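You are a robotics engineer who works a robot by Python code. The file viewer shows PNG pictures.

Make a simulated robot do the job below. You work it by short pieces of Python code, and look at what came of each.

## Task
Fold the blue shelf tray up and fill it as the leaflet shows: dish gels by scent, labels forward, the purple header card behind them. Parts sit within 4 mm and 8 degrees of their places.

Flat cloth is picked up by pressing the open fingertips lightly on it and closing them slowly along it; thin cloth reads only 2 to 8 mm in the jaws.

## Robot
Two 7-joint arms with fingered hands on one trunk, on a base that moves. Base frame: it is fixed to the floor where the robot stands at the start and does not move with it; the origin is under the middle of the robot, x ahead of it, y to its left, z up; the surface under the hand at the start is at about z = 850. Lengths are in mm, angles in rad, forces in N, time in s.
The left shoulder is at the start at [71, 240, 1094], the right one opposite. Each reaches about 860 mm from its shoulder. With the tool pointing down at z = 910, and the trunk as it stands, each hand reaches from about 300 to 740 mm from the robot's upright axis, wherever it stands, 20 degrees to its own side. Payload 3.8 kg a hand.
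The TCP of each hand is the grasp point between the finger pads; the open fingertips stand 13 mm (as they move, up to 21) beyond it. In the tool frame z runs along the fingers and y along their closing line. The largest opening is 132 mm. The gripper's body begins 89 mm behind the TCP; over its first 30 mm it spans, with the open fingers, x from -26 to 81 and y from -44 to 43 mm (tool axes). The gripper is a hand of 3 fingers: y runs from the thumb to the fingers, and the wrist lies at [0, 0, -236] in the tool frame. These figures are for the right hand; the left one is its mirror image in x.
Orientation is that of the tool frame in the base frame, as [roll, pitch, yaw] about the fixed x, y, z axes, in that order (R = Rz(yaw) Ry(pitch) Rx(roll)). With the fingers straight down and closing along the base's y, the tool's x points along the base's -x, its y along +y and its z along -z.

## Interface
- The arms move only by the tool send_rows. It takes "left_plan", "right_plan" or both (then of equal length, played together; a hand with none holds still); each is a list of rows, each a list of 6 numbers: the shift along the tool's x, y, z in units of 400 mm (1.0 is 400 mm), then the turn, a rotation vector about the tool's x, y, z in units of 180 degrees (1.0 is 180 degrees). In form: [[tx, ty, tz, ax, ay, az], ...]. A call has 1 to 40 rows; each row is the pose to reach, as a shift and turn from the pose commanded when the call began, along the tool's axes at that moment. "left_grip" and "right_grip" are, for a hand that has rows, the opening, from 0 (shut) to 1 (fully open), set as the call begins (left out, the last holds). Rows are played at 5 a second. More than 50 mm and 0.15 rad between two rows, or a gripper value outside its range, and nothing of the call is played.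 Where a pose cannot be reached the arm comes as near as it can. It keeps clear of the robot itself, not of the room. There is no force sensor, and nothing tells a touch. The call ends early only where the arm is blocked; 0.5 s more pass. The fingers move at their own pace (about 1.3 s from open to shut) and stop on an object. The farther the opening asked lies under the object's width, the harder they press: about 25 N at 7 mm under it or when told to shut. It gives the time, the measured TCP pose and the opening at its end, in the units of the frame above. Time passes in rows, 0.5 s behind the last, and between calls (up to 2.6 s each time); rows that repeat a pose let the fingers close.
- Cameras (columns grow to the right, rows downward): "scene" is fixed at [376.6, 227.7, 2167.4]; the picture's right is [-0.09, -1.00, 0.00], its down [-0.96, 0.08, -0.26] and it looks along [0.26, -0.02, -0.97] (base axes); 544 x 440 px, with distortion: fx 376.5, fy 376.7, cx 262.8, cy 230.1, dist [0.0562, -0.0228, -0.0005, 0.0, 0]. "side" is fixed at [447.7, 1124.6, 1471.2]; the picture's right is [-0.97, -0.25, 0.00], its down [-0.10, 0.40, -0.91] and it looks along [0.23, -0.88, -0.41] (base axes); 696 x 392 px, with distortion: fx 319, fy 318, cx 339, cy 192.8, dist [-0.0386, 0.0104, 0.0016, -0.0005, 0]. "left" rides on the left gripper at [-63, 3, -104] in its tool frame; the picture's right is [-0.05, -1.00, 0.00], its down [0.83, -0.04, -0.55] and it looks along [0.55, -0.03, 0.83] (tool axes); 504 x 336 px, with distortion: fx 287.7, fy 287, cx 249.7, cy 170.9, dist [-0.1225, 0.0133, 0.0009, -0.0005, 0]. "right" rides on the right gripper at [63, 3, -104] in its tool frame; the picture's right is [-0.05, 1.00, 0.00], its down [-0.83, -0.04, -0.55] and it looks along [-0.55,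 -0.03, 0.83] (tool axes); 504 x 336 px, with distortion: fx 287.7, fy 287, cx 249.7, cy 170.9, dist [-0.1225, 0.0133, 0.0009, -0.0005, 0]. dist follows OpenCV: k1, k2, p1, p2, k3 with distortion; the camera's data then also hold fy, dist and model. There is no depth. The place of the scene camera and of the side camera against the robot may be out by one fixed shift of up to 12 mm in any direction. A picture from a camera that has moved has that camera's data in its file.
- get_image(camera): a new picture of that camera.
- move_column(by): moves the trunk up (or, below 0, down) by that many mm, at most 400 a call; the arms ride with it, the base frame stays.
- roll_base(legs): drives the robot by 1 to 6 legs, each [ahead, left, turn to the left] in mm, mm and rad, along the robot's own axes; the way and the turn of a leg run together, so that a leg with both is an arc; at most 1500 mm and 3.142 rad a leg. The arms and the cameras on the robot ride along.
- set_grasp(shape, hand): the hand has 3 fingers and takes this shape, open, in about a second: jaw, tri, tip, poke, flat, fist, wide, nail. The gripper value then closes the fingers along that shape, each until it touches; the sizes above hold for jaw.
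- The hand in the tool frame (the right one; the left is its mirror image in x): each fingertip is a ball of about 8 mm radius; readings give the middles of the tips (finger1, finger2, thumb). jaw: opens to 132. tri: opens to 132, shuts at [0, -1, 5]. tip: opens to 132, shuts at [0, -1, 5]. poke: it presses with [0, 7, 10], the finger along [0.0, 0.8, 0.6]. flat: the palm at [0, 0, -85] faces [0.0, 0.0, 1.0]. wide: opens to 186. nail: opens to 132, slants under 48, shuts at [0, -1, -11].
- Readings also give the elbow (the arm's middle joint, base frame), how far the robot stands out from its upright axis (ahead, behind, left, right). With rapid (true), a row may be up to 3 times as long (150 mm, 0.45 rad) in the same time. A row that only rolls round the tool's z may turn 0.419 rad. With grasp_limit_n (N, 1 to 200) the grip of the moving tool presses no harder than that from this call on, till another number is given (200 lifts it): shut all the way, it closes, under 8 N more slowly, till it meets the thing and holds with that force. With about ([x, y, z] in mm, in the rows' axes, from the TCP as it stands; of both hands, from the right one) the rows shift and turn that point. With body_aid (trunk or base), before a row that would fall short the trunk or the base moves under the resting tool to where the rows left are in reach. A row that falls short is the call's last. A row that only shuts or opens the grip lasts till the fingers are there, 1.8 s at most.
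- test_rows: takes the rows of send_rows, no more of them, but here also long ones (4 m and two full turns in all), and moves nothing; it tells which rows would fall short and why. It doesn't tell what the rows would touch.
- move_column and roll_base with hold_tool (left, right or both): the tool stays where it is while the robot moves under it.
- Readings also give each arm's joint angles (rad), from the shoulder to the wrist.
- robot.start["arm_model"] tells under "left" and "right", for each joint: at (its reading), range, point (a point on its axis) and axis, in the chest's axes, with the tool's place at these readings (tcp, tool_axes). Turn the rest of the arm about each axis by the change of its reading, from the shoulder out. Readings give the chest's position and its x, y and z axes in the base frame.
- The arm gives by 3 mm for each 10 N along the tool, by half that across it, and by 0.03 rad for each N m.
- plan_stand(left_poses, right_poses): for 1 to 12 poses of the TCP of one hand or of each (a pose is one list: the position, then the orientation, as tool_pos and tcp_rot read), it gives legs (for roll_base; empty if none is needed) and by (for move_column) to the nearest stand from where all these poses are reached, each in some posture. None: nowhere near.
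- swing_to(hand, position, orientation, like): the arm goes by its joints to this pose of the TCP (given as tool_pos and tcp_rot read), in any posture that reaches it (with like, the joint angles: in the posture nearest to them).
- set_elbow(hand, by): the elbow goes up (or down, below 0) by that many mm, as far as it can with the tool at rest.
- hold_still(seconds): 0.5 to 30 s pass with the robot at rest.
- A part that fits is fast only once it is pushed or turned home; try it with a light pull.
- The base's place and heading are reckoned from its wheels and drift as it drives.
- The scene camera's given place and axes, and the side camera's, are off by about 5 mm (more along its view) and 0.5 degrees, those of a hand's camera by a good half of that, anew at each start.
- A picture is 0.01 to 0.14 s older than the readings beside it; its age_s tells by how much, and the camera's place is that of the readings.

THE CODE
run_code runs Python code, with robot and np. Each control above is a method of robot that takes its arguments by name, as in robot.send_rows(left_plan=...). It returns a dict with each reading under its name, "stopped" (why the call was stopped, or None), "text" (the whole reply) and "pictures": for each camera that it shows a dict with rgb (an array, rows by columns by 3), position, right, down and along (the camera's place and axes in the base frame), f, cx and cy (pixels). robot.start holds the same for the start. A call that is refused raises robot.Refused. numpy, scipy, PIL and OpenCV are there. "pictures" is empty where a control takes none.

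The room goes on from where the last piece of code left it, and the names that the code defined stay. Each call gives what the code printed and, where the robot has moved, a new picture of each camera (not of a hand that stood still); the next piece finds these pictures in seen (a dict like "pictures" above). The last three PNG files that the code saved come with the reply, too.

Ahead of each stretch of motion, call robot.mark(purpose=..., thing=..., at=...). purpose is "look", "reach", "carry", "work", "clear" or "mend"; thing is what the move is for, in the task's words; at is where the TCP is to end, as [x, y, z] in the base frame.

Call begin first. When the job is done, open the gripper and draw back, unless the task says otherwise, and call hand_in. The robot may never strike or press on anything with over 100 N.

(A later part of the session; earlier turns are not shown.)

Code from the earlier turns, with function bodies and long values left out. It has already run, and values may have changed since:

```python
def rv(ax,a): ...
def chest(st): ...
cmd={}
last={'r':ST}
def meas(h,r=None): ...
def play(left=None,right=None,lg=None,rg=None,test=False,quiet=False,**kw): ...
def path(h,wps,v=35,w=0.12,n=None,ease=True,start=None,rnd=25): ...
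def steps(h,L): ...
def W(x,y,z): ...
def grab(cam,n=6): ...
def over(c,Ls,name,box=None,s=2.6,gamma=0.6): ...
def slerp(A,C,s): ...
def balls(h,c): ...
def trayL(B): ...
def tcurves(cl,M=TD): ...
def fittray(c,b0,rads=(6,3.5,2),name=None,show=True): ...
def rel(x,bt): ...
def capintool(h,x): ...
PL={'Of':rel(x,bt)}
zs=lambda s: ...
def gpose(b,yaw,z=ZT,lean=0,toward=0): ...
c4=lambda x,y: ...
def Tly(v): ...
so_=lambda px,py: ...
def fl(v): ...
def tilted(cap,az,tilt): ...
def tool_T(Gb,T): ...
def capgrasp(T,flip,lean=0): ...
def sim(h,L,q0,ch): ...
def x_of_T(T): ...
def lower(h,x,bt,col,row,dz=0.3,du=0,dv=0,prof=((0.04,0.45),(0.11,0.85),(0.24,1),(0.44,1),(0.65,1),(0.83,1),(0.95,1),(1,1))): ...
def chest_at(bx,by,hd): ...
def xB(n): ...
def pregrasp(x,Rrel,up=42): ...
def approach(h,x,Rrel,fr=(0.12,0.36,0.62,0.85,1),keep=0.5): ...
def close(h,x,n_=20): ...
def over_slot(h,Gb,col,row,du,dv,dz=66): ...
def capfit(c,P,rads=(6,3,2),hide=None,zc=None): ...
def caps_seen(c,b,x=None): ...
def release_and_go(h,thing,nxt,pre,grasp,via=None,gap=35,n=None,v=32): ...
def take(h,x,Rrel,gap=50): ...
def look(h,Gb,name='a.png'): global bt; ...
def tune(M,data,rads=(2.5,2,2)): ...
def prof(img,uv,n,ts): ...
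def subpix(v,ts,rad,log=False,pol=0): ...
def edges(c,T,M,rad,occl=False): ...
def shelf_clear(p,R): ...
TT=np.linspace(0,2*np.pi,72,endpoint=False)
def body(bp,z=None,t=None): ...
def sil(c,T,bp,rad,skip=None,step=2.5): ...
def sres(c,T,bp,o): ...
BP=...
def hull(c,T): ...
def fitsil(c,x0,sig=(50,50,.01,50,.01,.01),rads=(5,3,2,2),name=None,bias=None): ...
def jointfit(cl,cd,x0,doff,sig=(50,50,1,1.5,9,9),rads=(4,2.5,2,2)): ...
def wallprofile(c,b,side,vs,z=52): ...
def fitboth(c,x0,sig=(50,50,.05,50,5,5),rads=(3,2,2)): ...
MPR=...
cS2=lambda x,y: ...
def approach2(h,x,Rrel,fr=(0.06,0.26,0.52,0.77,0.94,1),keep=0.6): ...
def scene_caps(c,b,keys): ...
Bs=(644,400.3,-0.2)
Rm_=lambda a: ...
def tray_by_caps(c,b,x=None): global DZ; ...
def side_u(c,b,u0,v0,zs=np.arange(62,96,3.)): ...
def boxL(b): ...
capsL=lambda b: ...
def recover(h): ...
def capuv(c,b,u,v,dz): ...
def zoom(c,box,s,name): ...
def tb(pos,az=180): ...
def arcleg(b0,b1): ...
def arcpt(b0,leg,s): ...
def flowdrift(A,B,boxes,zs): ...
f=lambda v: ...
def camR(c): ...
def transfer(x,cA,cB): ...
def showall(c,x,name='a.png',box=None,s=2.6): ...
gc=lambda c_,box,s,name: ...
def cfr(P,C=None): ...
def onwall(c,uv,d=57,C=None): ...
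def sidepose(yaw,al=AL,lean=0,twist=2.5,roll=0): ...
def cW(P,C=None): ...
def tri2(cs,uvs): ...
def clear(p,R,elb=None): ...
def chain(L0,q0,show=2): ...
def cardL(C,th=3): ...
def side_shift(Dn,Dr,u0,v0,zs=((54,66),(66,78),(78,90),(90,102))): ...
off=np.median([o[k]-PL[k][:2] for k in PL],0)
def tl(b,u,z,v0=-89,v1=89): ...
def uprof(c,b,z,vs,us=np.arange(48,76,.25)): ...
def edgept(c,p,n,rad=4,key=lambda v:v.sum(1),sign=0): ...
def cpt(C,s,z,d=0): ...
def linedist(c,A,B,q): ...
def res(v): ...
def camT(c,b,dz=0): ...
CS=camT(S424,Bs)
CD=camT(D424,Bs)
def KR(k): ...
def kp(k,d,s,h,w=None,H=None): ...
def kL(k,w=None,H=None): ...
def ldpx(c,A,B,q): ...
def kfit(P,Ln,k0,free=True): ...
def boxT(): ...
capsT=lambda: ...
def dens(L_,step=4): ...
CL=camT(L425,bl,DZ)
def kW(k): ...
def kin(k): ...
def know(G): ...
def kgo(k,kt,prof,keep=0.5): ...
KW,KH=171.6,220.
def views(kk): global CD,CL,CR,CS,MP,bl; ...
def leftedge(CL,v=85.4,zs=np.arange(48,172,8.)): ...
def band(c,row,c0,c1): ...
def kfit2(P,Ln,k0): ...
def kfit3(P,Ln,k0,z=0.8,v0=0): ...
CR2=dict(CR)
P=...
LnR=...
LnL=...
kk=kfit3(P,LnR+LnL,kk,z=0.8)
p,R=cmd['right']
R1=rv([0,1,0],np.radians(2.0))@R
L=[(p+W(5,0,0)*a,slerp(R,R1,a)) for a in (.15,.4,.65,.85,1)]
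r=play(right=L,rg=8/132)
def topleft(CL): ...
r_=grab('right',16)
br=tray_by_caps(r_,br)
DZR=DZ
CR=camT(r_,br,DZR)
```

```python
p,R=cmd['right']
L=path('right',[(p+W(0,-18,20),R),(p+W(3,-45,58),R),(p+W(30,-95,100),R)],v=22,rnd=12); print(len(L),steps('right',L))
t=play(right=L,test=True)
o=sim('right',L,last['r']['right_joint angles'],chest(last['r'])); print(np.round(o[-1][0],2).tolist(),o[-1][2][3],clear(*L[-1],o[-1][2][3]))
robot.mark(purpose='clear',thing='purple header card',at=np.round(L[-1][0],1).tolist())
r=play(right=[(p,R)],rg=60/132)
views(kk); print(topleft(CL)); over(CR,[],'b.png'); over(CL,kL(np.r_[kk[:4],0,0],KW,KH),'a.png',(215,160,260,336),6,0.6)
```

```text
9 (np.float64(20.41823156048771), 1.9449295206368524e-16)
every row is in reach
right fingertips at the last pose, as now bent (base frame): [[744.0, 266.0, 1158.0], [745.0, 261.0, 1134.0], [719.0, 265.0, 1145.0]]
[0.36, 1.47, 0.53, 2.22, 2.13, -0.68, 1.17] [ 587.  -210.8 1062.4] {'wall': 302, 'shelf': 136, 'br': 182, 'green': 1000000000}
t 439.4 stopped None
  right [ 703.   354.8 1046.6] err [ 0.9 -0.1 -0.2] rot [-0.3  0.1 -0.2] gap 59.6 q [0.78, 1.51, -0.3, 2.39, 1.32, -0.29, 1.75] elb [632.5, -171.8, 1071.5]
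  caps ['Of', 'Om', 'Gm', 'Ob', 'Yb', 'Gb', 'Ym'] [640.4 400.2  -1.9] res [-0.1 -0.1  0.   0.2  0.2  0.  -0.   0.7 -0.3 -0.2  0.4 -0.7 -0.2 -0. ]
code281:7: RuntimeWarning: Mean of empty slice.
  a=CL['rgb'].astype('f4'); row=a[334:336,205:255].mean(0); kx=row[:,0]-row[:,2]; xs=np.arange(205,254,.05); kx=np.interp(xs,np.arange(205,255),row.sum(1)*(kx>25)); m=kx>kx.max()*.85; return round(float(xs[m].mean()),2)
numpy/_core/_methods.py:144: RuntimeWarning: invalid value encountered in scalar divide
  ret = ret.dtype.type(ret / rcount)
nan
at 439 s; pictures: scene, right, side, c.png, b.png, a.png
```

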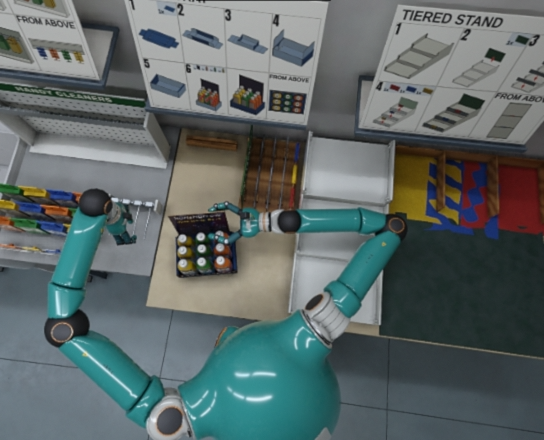

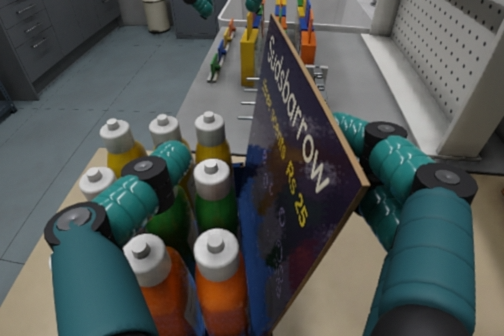

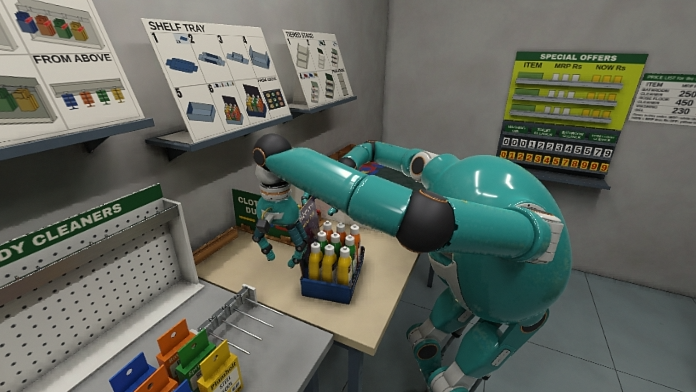

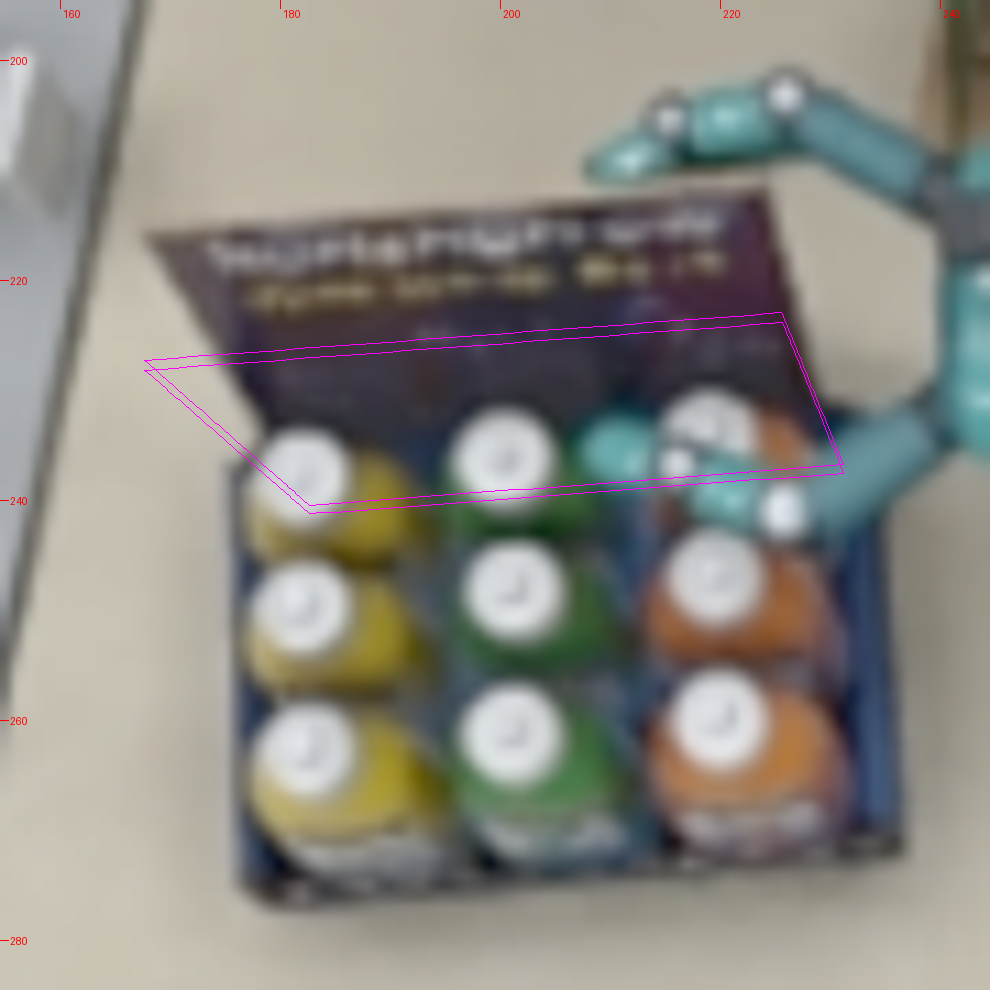

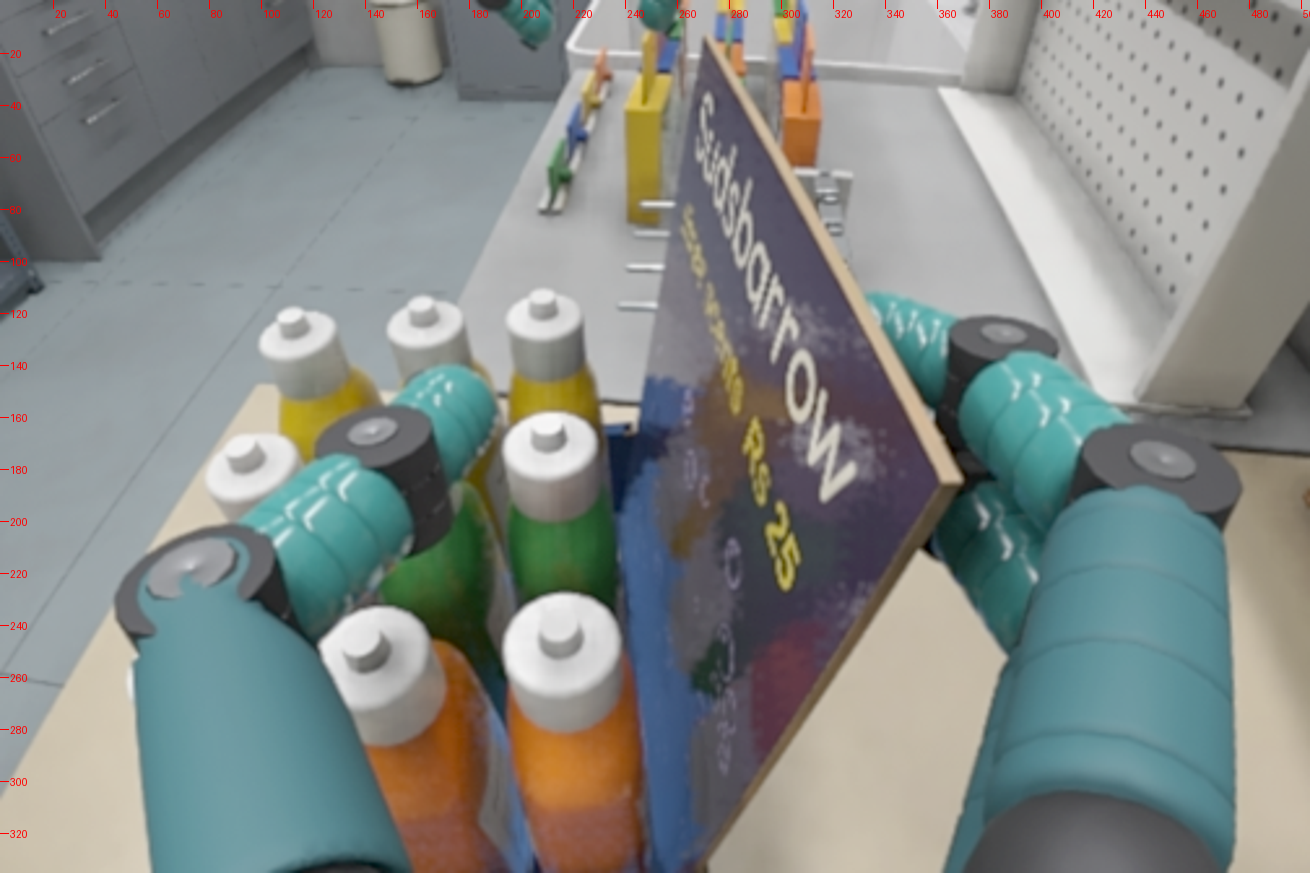

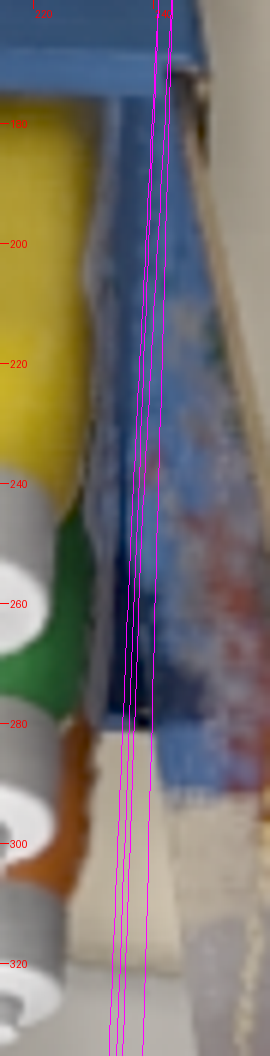

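```python
MP=MPR; r_=grab('right',16); br=tray_by_caps(r_,br); DZR=DZ; CR=camT(r_,br,DZR)
over(CR,[],'a.png',(225,0,385,336),3.2,0.6); over(CL,[],'b.png',(225,160,295,336),6,0.6); over(CR,[],'c.png',(225,150,305,336),5.5,0.6)
```

```text
caps ['Gf', 'Yf', 'Ob', 'Yb', 'Gb', 'Ym'] [643.7 402.4   2.2] res [ 0.5 -0.  -0.4 -0.2  0.3 -0.1 -0.4  0.2  0.5 -0.5 -0.5  0.6]
at 439 s; pictures: a.png, b.png, c.png
```

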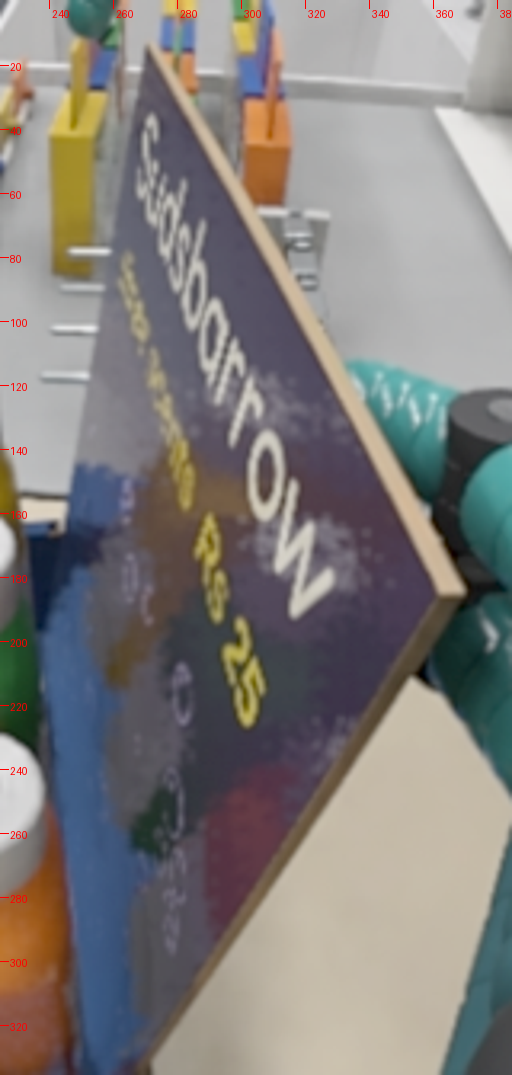

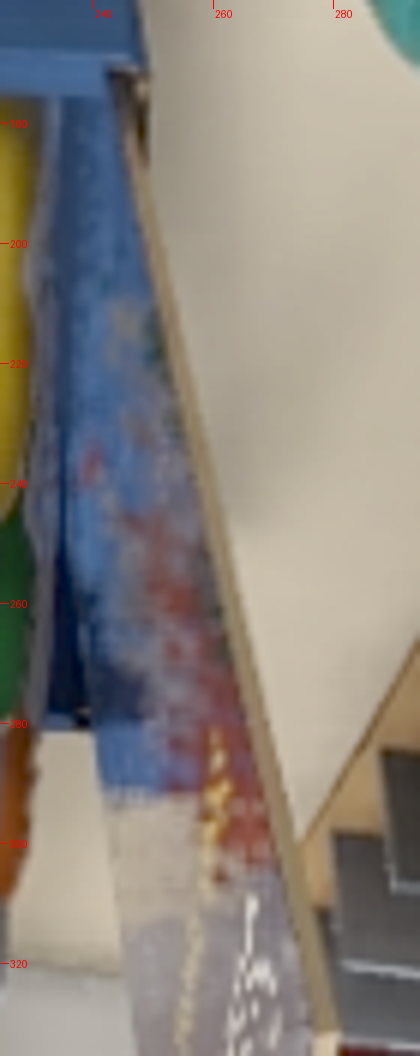

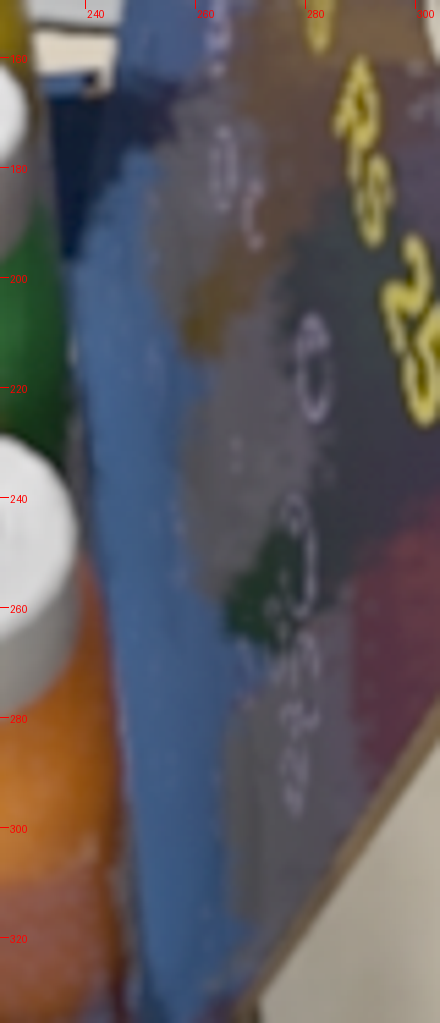

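```python
CR2=dict(CR); CR2['position']=CR['position']+W(-0.7,0,0)
P=[(CR2,(-1,-1,1),(361.3,185.5),(2,5)),(CR2,(1,-1,1),(370.3,185.5),(2,5)),(CR2,(0,1,1),(271.3,13.5),(1.5,4)),(CL,(0,1,1),(279,331.3),(.6,1.5))]
LnR=[(CR2,(-1,-1,0),(-1,-1,1),(268.7,332),.7),(CR2,(1,-1,0),(1,-1,1),(272.5,332),.7),(CR2,(1,-1,0),(1,-1,1),(305,279.5),.7),(CR2,(-1,1,0),(-1,1,1),(246.3,155),.7)]
LnL=[(CL,(-1,1,0),(-1,1,1),(244.8,182),.5),(CL,(1,1,0),(1,1,1),(260.8,240),.5),(CL,(1,1,0),(1,1,1),(274.3,300),.5),
    (CL,(-1,-1,0),(-1,-1,1),(240.2,281),.5),(CL,(-1,-1,0),(-1,-1,1),(246.7,330),.5),(CL,(-1,-1,0),(-1,1,0),(236.3,235),.8)]
kfit3(P[3:],LnL,kk,z=0.8); kb=kfit3(P,LnR+LnL,np.r_[60,0,0,0,7,0],z=0.8)
over(CL,kL(kb,KW,KH),'b.png',(225,160,295,336),6,0.6); over(CR2,kL(kb,KW,KH),'a.png',(225,0,385,336),3.2,0.6)
S=grab('scene',12); o=scene_caps(S,Bs,[q for q in PL if q not in ('Ob','Om')]); print({q:np.round(v-off,1).tolist() for q,v in o.items()})
```

```text
u,v,yaw,lean [59.56, -0.22, 0.22, 7.79] sd [0.57, 0.72, 0.2, 0.21] corners L 59.2 R 59.9 at Ob shoulder 73.7
[-0.3 -0.1 -1.2  0.4 -0.2  0.1 -0.2  0.2  0.2]
u,v,yaw,lean [59.86, -0.18, 0.17, 7.65] sd [0.5, 0.48, 0.16, 0.18] corners L 59.6 R 60.1 at Ob shoulder 73.7
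[-0.3  0.3 -0.5 -0.3 -0.5  1.1 -0.1 -0.5 -1.1  0.8  1.1 -3.2 -0.3  0.8 -0.2 -0.3 -0.1  0.  -0. ]
{'Of': [-44.9, -57.2], 'Gf': [-44.0, 1.6], 'Yf': [-43.8, 59.2], 'Gm': [-2.3, -0.6], 'Yb': [35.7, 58.7], 'Gb': [36.5, 0.8], 'Ym': [-2.5, 59.6]}
at 439 s; pictures: b.png, a.png
```

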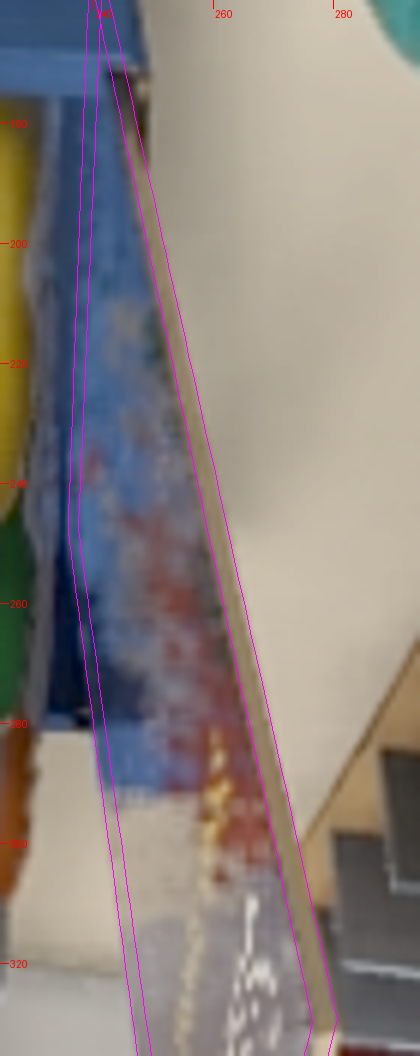

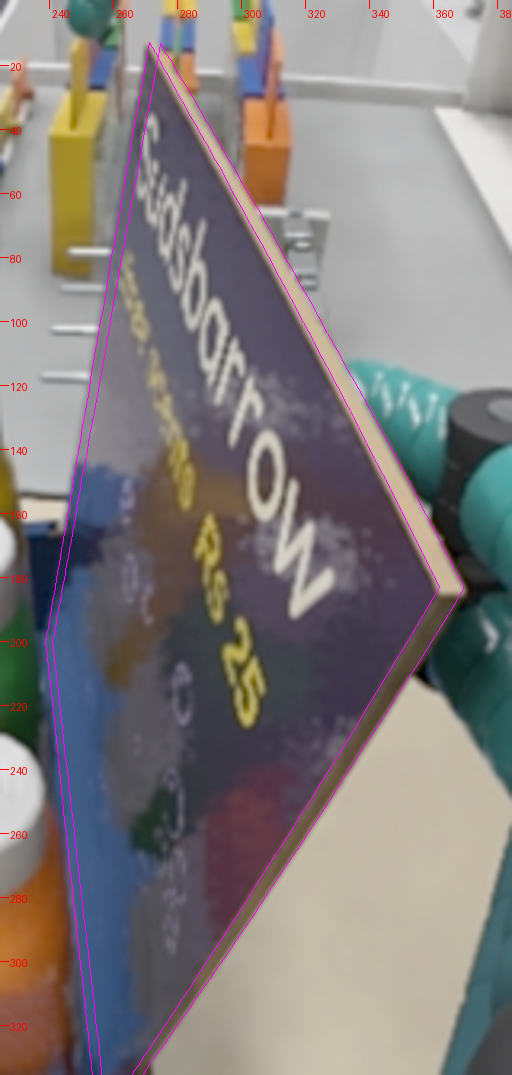

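```python
p,R=cmd['right']
robot.mark(purpose='mend',thing='purple header card',at=np.round(p+W(-6,0,0),1).tolist())
r=play(right=[(p+W(-4.2,0,0)*a,R) for a in (.2,.5,.8,1,1)],rg=0,grasp_limit_n=15)
zc0=meas('right')[0][2]
def look3():
    global CR,br,DZR,MP,r_
    views(kk); MP=MPR; r_=grab('right',16); br=tray_by_caps(r_,br); DZR=DZ; CR=camT(r_,br,DZR)
    over(CR,[],'a.png',(215,0,295,336),3.2,0.6); over(CR,[],'b.png',(215,170,295,336),6,0.6); over(CL,[],'c.png',(215,160,260,336),6,0.6)
look3(); print(topleft(CL))
```

```text
t 442.6 stopped None
  right [ 698.4  354.2 1046.4] err [ 0.5 -0.7 -0.4] rot [-0.2  0.1 -0. ] gap 0.0 q [0.77, 1.5, -0.28, 2.4, 1.29, -0.31, 1.79] elb [633.2, -168.5, 1068.8]
  caps ['Of', 'Om', 'Gm', 'Ob', 'Yb', 'Gb', 'Ym'] [640.4 400.3  -1.8] res [-0.1  0.1  0.2 -0.2  0.2  0.   0.   0.8 -0.6 -0.1  0.5 -0.6 -0.2 -0.1]
  caps ['Of', 'Gf', 'Yf', 'Gm', 'Ob', 'Yb', 'Ym'] [643.5 404.6   2.3] res [ 0.4 -0.4  0.4  0.  -0.5 -0.  -0.   0.4  0.2 -0.3  0.1 -0.2 -0.5  0.5]
227.05
at 443 s; pictures: scene, right, side, a.png, b.png, c.png
```

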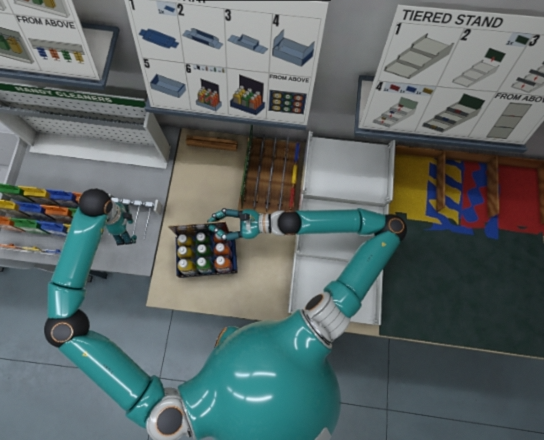

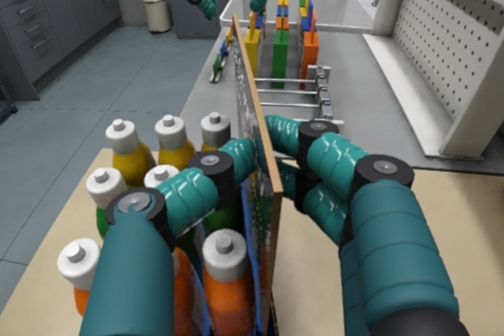

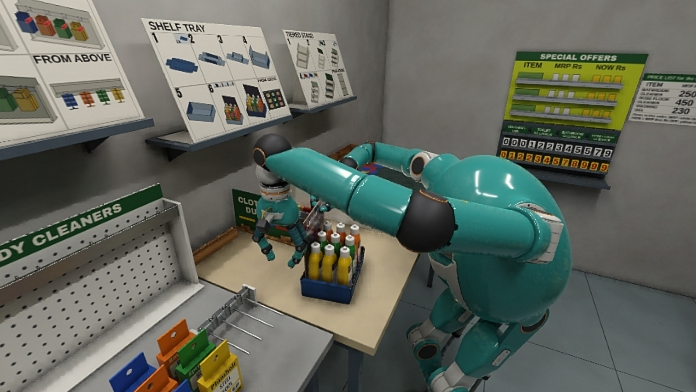

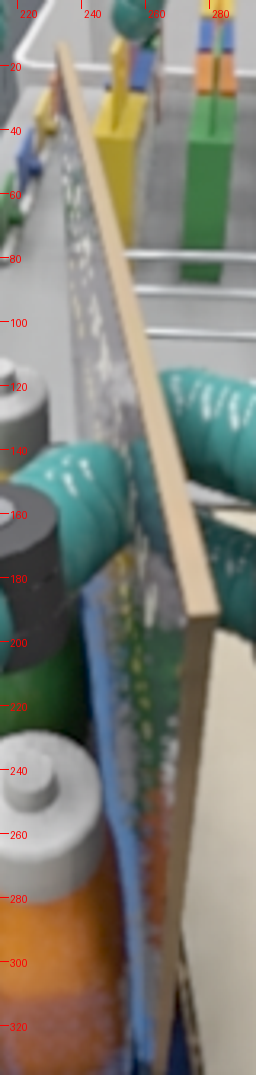

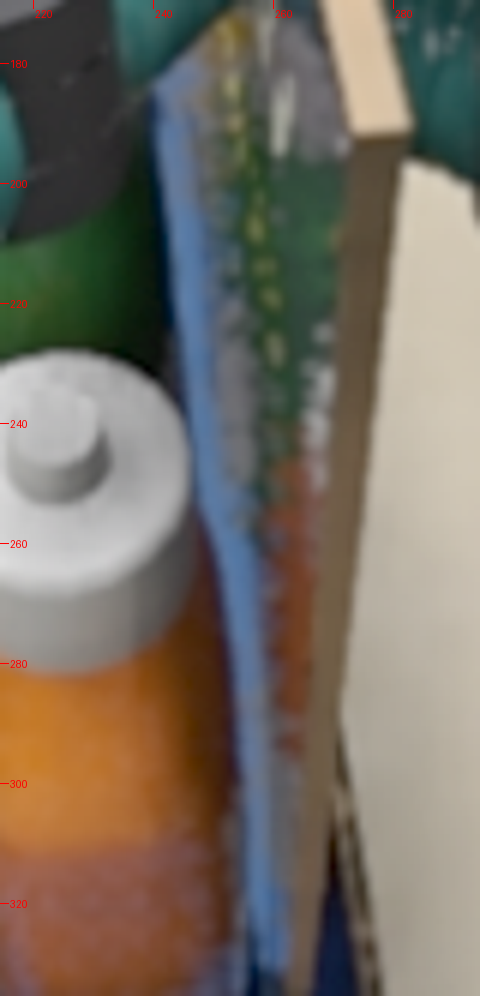

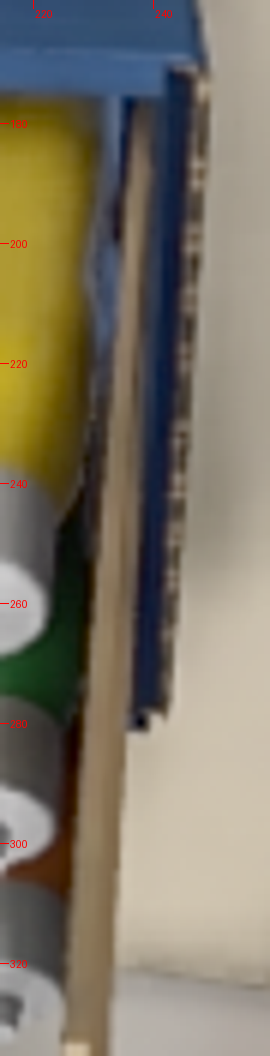

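```python
CR2=dict(CR); CR2['position']=CR['position']+W(-0.7,0,0)
P=[(CR2,(-1,-1,1),(273.3,192),(2,8)),(CR2,(1,-1,1),(283.3,191.5),(2,8)),(CR2,(0,1,1),(233.8,12.3),(1.5,6)),(CL,(0,1,1),(227.05,333),(.6,1.5))]
LnR=[(CR2,(-1,-1,0),(-1,-1,1),(262.3,333),.6),(CR2,(1,-1,0),(1,-1,1),(266.3,333),.6),(CR2,(1,-1,0),(1,-1,1),(273.8,260),.7),(CR2,(-1,-1,0),(-1,1,0),(242,205),.8),(CR2,(-1,-1,0),(-1,1,0),(255.6,320),1.0)]
LnL=[(CL,(-1,1,0),(-1,1,1),(236.6,182),.4),(CL,(-1,1,0),(-1,1,1),(232.2,240),.5),(CL,(-1,1,0),(-1,1,1),(228.7,280),.5),(CL,(-1,1,0),(-1,1,1),(225.4,330),.5),
    (CL,(1,-1,0),(1,-1,1),(235.5,285),.5),(CL,(1,-1,0),(1,-1,1),(233.4,330),.5)]
kk=kfit3(P,LnR+LnL,kk,z=0.8)
L,G=kgo(kk,np.array([60.0,0,0.8+3.5,-1.5,-1.45,0]),((0,.6),(.3,1),(.7,1),(1,1)),keep=0.7)
r=play(right=L); print(meas('right')[0][2]-zc0, np.round(know(G),2))
look3()
```

```text
u,v,yaw,lean [59.28, -0.15, 0.33, -0.71] sd [0.36, 0.66, 0.11, 0.12] corners L 58.8 R 59.8 at Ob shoulder 58.3
[-0.2  0.  -0.4 -0.3 -0.4  0.8  0.   0.2 -0.9  0.1  0.5 -1.3 -1.1 -1.3 -0.1 -0.4  0.4 -0.6 -0.4 -1.1]
shift [-3.1  0.1  3.3] turn [-0.  -0.7 -1.8]
t 444.0 stopped None
  right [ 695.1  354.6 1050. ] err [ 0.3 -0.4 -0.1] rot [ 0.  -0.   0.2] gap 0.0 q [0.74, 1.45, -0.22, 2.44, 1.16, -0.39, 1.9] elb [632.7, -170.0, 1049.7]
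3.599999999999909 [60.2  1.   4.7 -1.3 -1.6  0.3]
  caps ['Of', 'Om', 'Gm', 'Ob', 'Yb', 'Gb', 'Ym'] [640.4 400.4  -1.8] res [-0.1  0.1  0.2 -0.3  0.2  0.3  0.   0.8 -0.4 -0.3  0.4 -0.5 -0.2 -0.1]
  caps ['Of', 'Gf', 'Yf', 'Gm', 'Yb', 'Ym'] [643.5 402.6   2.9] res [ 0.5 -0.6  0.4 -0.2 -0.7  0.4  0.1  0.2  0.2 -0.5 -0.5  0.6]
at 444 s; pictures: scene, right, side, a.png, b.png, c.png
```

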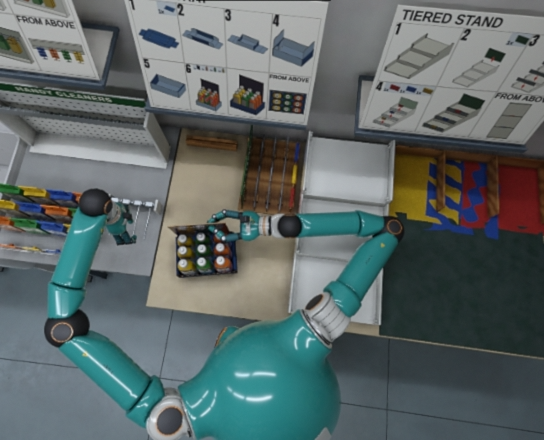

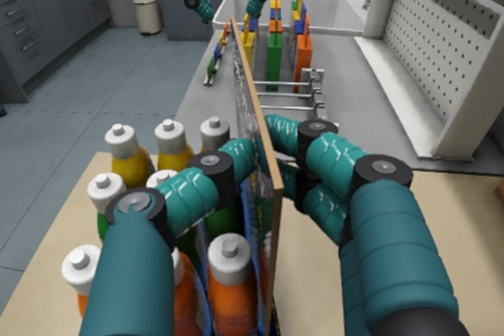

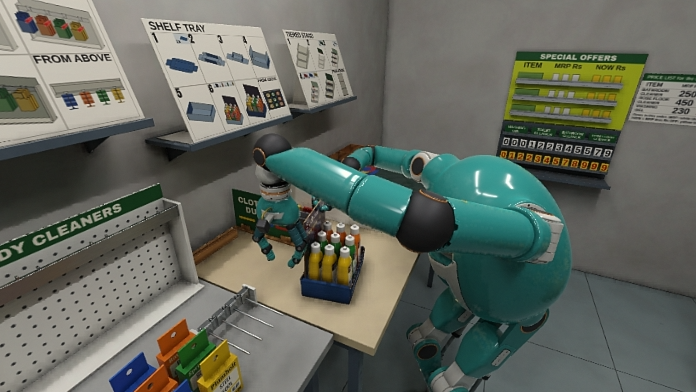

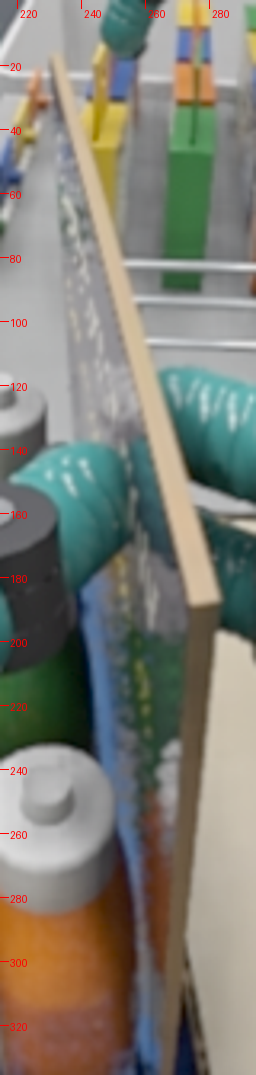

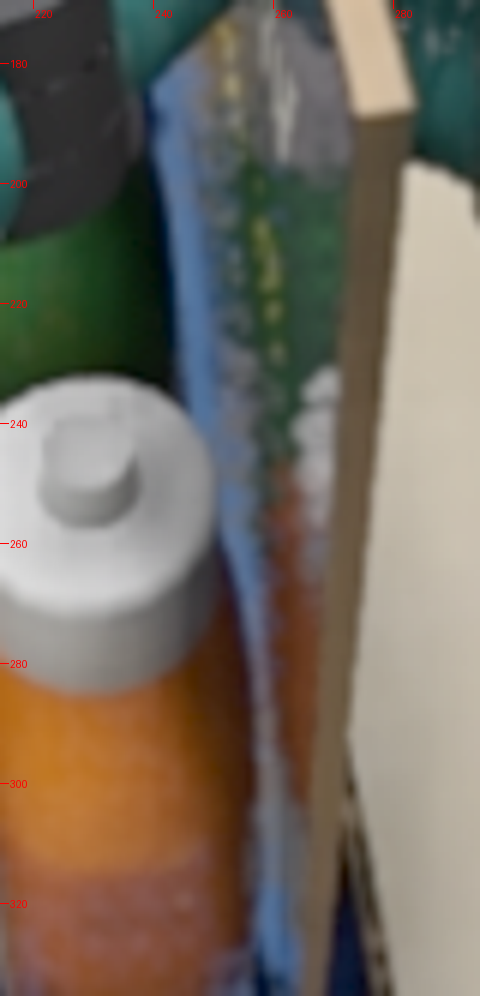

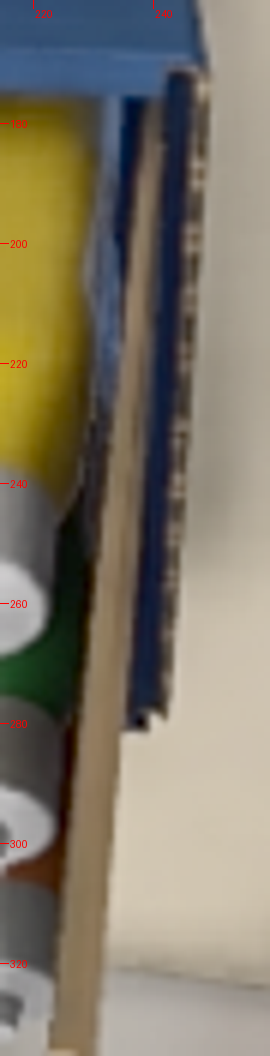

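```python
CR2=dict(CR); CR2['position']=CR['position']+W(-0.7,0,0)
P=[(CR2,(-1,-1,1),(274.0,188.5),(2,8)),(CR2,(1,-1,1),(284,187.8),(2,8)),(CR2,(0,1,1),(231.7,15.8),(1.5,8)),(CL,(0,1,1),(224.8,334.5),(.8,3))]
LnR=[(CR2,(-1,-1,0),(-1,-1,1),(264.6,333),.6),(CR2,(1,-1,0),(1,-1,1),(268.8,333),.6),(CR2,(1,-1,0),(1,-1,1),(275.4,260),.7),(CR2,(-1,-1,0),(-1,1,0),(242.4,205),.8),(CR2,(-1,-1,0),(-1,1,0),(257.6,320),1.0)]
LnL=[(CL,(-1,1,0),(-1,1,1),(238.4,182),.4),(CL,(-1,1,0),(-1,1,1),(232.8,240),.5),(CL,(-1,1,0),(-1,1,1),(228.3,280),.5),(CL,(-1,1,0),(-1,1,1),(223.4,330),.5),
    (CL,(1,-1,0),(1,-1,1),(234.2,285),.5),(CL,(1,-1,0),(1,-1,1),(230.8,330),.5)]
kfit3(P[3:],LnL,kk,z=3); kk=kfit3(P,LnR+LnL,kk,z=3)
over(CL,kL(kk,KW,KH),'b.png',(215,160,260,336),6,0.6)
```

```text
u,v,yaw,lean [60.81, -0.02, -0.74, -1.83] sd [0.5, 0.69, 0.19, 0.18] corners L 61.9 R 59.7 at Ob shoulder 56.8
[-0.   0.4 -0.   0.2 -0.7  0.2 -0.1  0.3 -0.2]
u,v,yaw,lean [61.26, -0.1, -0.62, -1.94] sd [0.43, 0.65, 0.11, 0.14] corners L 62.2 R 60.3 at Ob shoulder 57.2
[-0.1  0.   0.4 -0.4  0.4  1.  -0.   0.2 -0.   1.1  1.8 -0.8 -0.3 -0.5  0.6 -0.6  0.  -0.5  1.   0.4]
at 444 s; pictures: b.png
```

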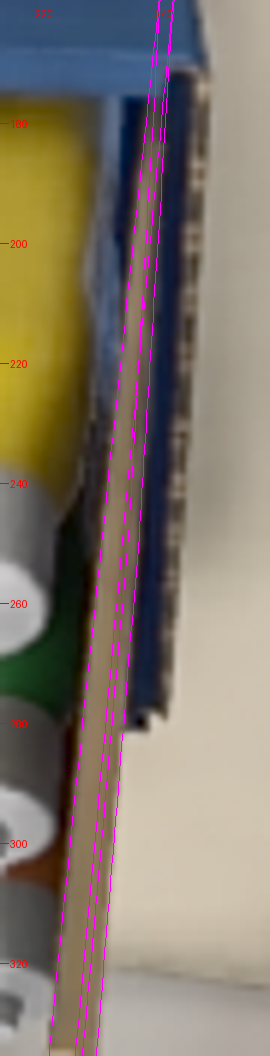

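```python
kk=np.array([61.0,0,4.4,-0.68,-1.88,0])
L,G=kgo(kk,np.array([59.9,0,0.2,-1.4,-1.45,0]),((.5,0),(1,.15),(1,.5),(1,.85),(1,1)),keep=0.7)
r=play(right=L); print(meas('right')[0][2]-zc0, np.round(know(G),2))
look3(); print(topleft(CL))
```

```text
shift [-0.1 -0.1 -4.2] turn [ 0.   0.4 -0.7]
t 445.2 stopped None
  right [ 695.5  354.3 1047.2] err [ 0.8 -0.7  1.3] rot [0.2 0.  0.2] gap 0.0 q [0.72, 1.42, -0.2, 2.44, 1.12, -0.4, 1.92] elb [630.8, -169.7, 1044.2]
0.7999999999999545 [60.4  0.3  1.7 -1.4 -1.4  0.2]
  caps ['Of', 'Om', 'Gm', 'Ob', 'Yb', 'Gb', 'Ym'] [640.4 400.3  -1.8] res [-0.1 -0.2  0.1 -0.3  0.1  0.1  0.3  1.  -0.4 -0.3  0.3 -0.2 -0.2 -0.1]
  caps ['Of', 'Gf', 'Yf', 'Gm', 'Yb', 'Ym'] [645.4 404.4   3. ] res [ 0.4 -0.7  0.4 -0.2 -0.6  0.1  0.1  0.3  0.1 -0.1 -0.4  0.6]
228.73
at 445 s; pictures: scene, right, side, a.png, b.png, c.png
```

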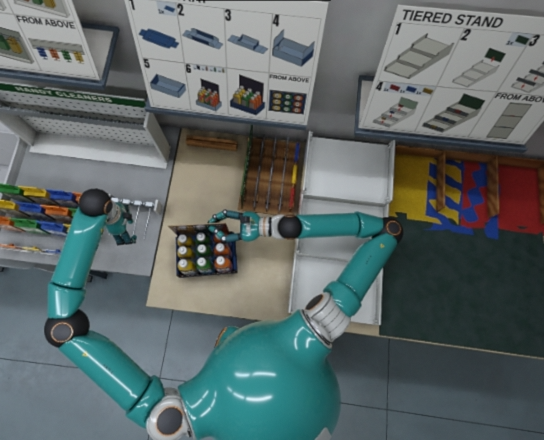

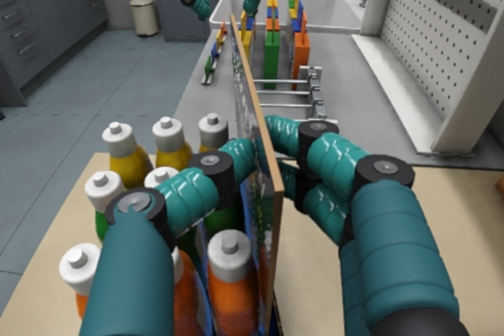

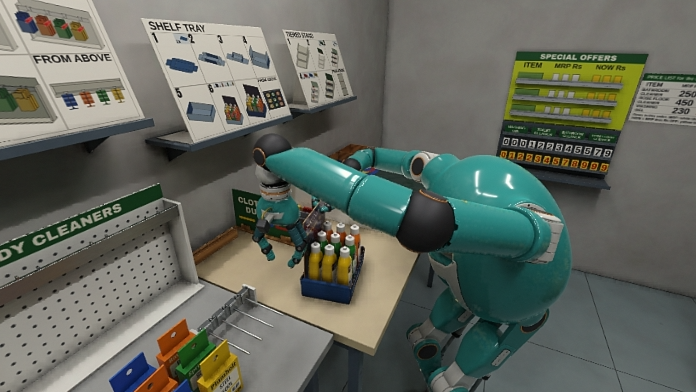

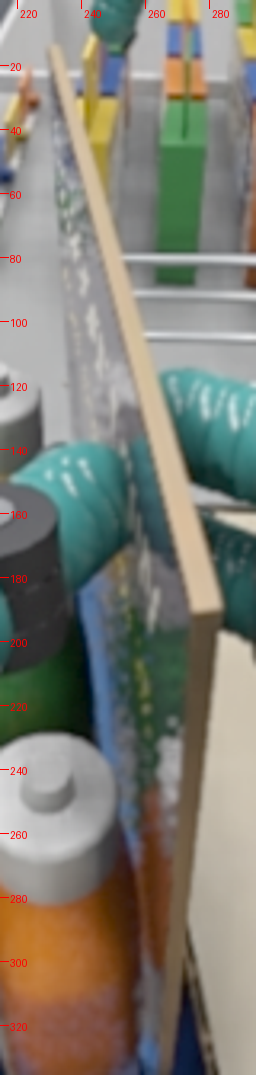

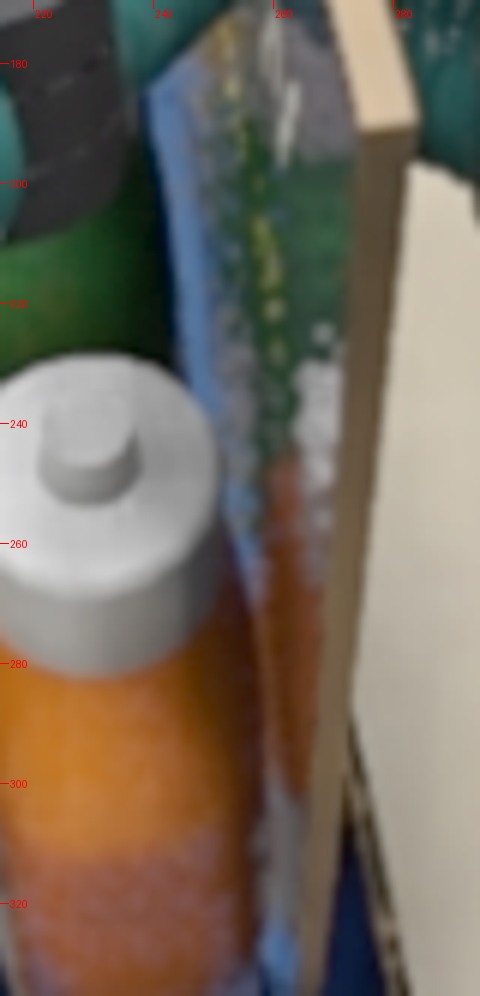

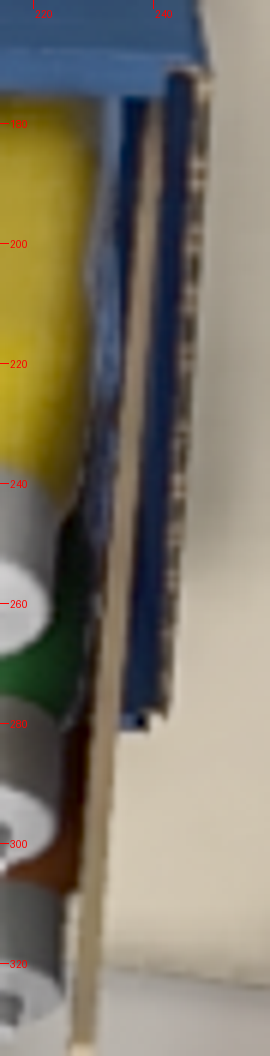

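```python
CR2=dict(CR); CR2['position']=CR['position']+W(-0.7,0,0)
P=[(CR2,(-1,-1,1),(274.6,191.2),(2,8)),(CR2,(1,-1,1),(284.4,190.3),(2,8)),(CR2,(0,1,1),(230.8,13.5),(1.5,6)),(CL,(0,1,1),(228.7,333.2),(.6,1.5))]
LnR=[(CR2,(-1,-1,0),(-1,-1,1),(263.9,333),.6),(CR2,(1,-1,0),(1,-1,1),(268.2,333),.6),(CR2,(1,-1,0),(1,-1,1),(275.6,260),.7),(CR2,(-1,-1,0),(-1,1,0),(241.4,205),.8)]
LnL=[(CL,(-1,1,0),(-1,1,1),(238.3,182),.4),(CL,(-1,1,0),(-1,1,1),(233.8,240),.5),(CL,(-1,1,0),(-1,1,1),(230.3,280),.5),(CL,(-1,1,0),(-1,1,1),(226.9,330),.5),
    (CL,(1,1,0),(1,1,1),(233.9,290),.5),(CL,(1,1,0),(1,1,1),(231.1,330),.5)]
kk=kfit3(P,LnR+LnL,kk,z=0.8)
over(CL,kL(kk,KW,KH),'b.png',(215,160,260,336),6,0.6); over(CR2,kL(kk,KW,KH),'a.png',(215,170,295,336),6,0.6)
```

```text
u,v,yaw,lean [59.7, -0.38, -1.16, -1.2] sd [0.47, 0.79, 0.12, 0.14] corners L 61.4 R 58.0 at Ob shoulder 56.4
[-0.5  0.4 -0.7  0.1 -0.7  1.2  0.1 -0.1 -1.2  0.5  1.4 -0.8 -0.3  0.9  0.1  0.6 -0.7 -0.5 -0.3]
at 445 s; pictures: b.png, a.png
```

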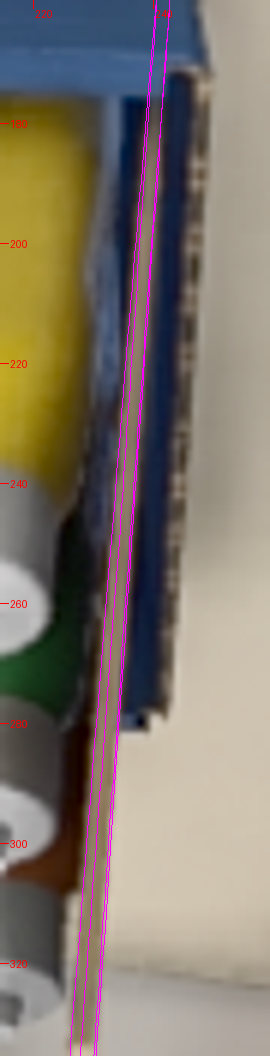

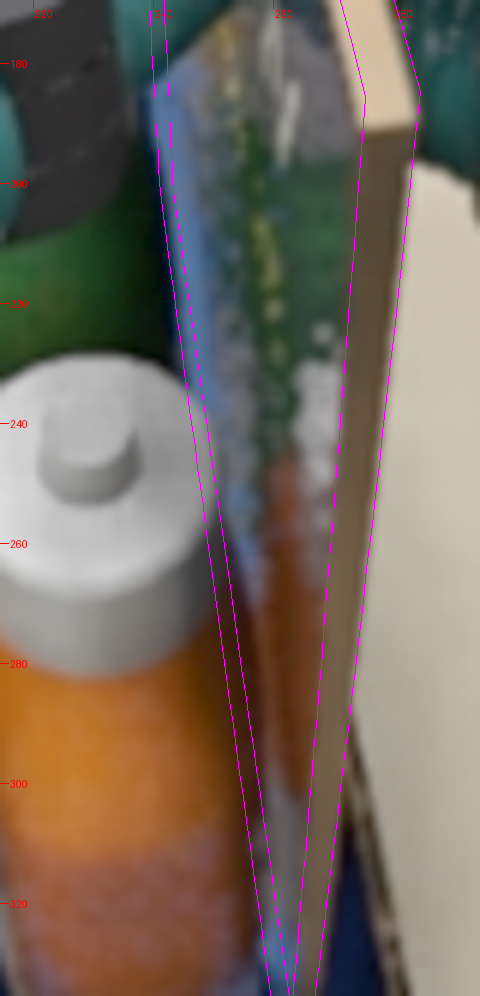

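```python
p,R=cmd['right']
robot.mark(purpose='clear',thing='purple header card',at=(p+W(30,-95,100)).tolist())
r=play(right=[(p+W(-1.2,0,0),R),(p+W(-2,0,0),R),(p+W(-2,0,0),R)],rg=8.5/132); print(r['right_fingertips'])
look3(); print(topleft(CL)); over(CR,[],'a.png',(205,100,305,240),7,0.6)
```

```text
t 446.3 stopped None
  right [ 694.   354.1 1045.3] err [ 1.3 -0.9 -0.6] rot [-0.1  0.   0. ] gap 7.0 q [0.72, 1.42, -0.2, 2.44, 1.11, -0.41, 1.93] elb [630.8, -167.3, 1042.3]
[[11.7, 11.4, 5.8], [-12.0, 12.2, 5.3], [-0.1, -12.5, 4.2]]
  caps ['Of', 'Om', 'Gm', 'Ob', 'Yb', 'Gb', 'Ym'] [640.3 400.1  -1.9] res [-0.1  0.   0.2 -0.2  0.2  0.2  0.1  0.7 -0.5 -0.3  0.4 -0.3 -0.2 -0.1]
  caps ['Of', 'Gf', 'Yf', 'Gm', 'Yb', 'Ym'] [644.  403.3   2.4] res [ 0.4 -0.5  0.3 -0.1 -0.6  0.1  0.   0.1  0.2 -0.3 -0.4  0.7]
224.28
at 446 s; pictures: scene, right, side, b.png, c.png, a.png
```

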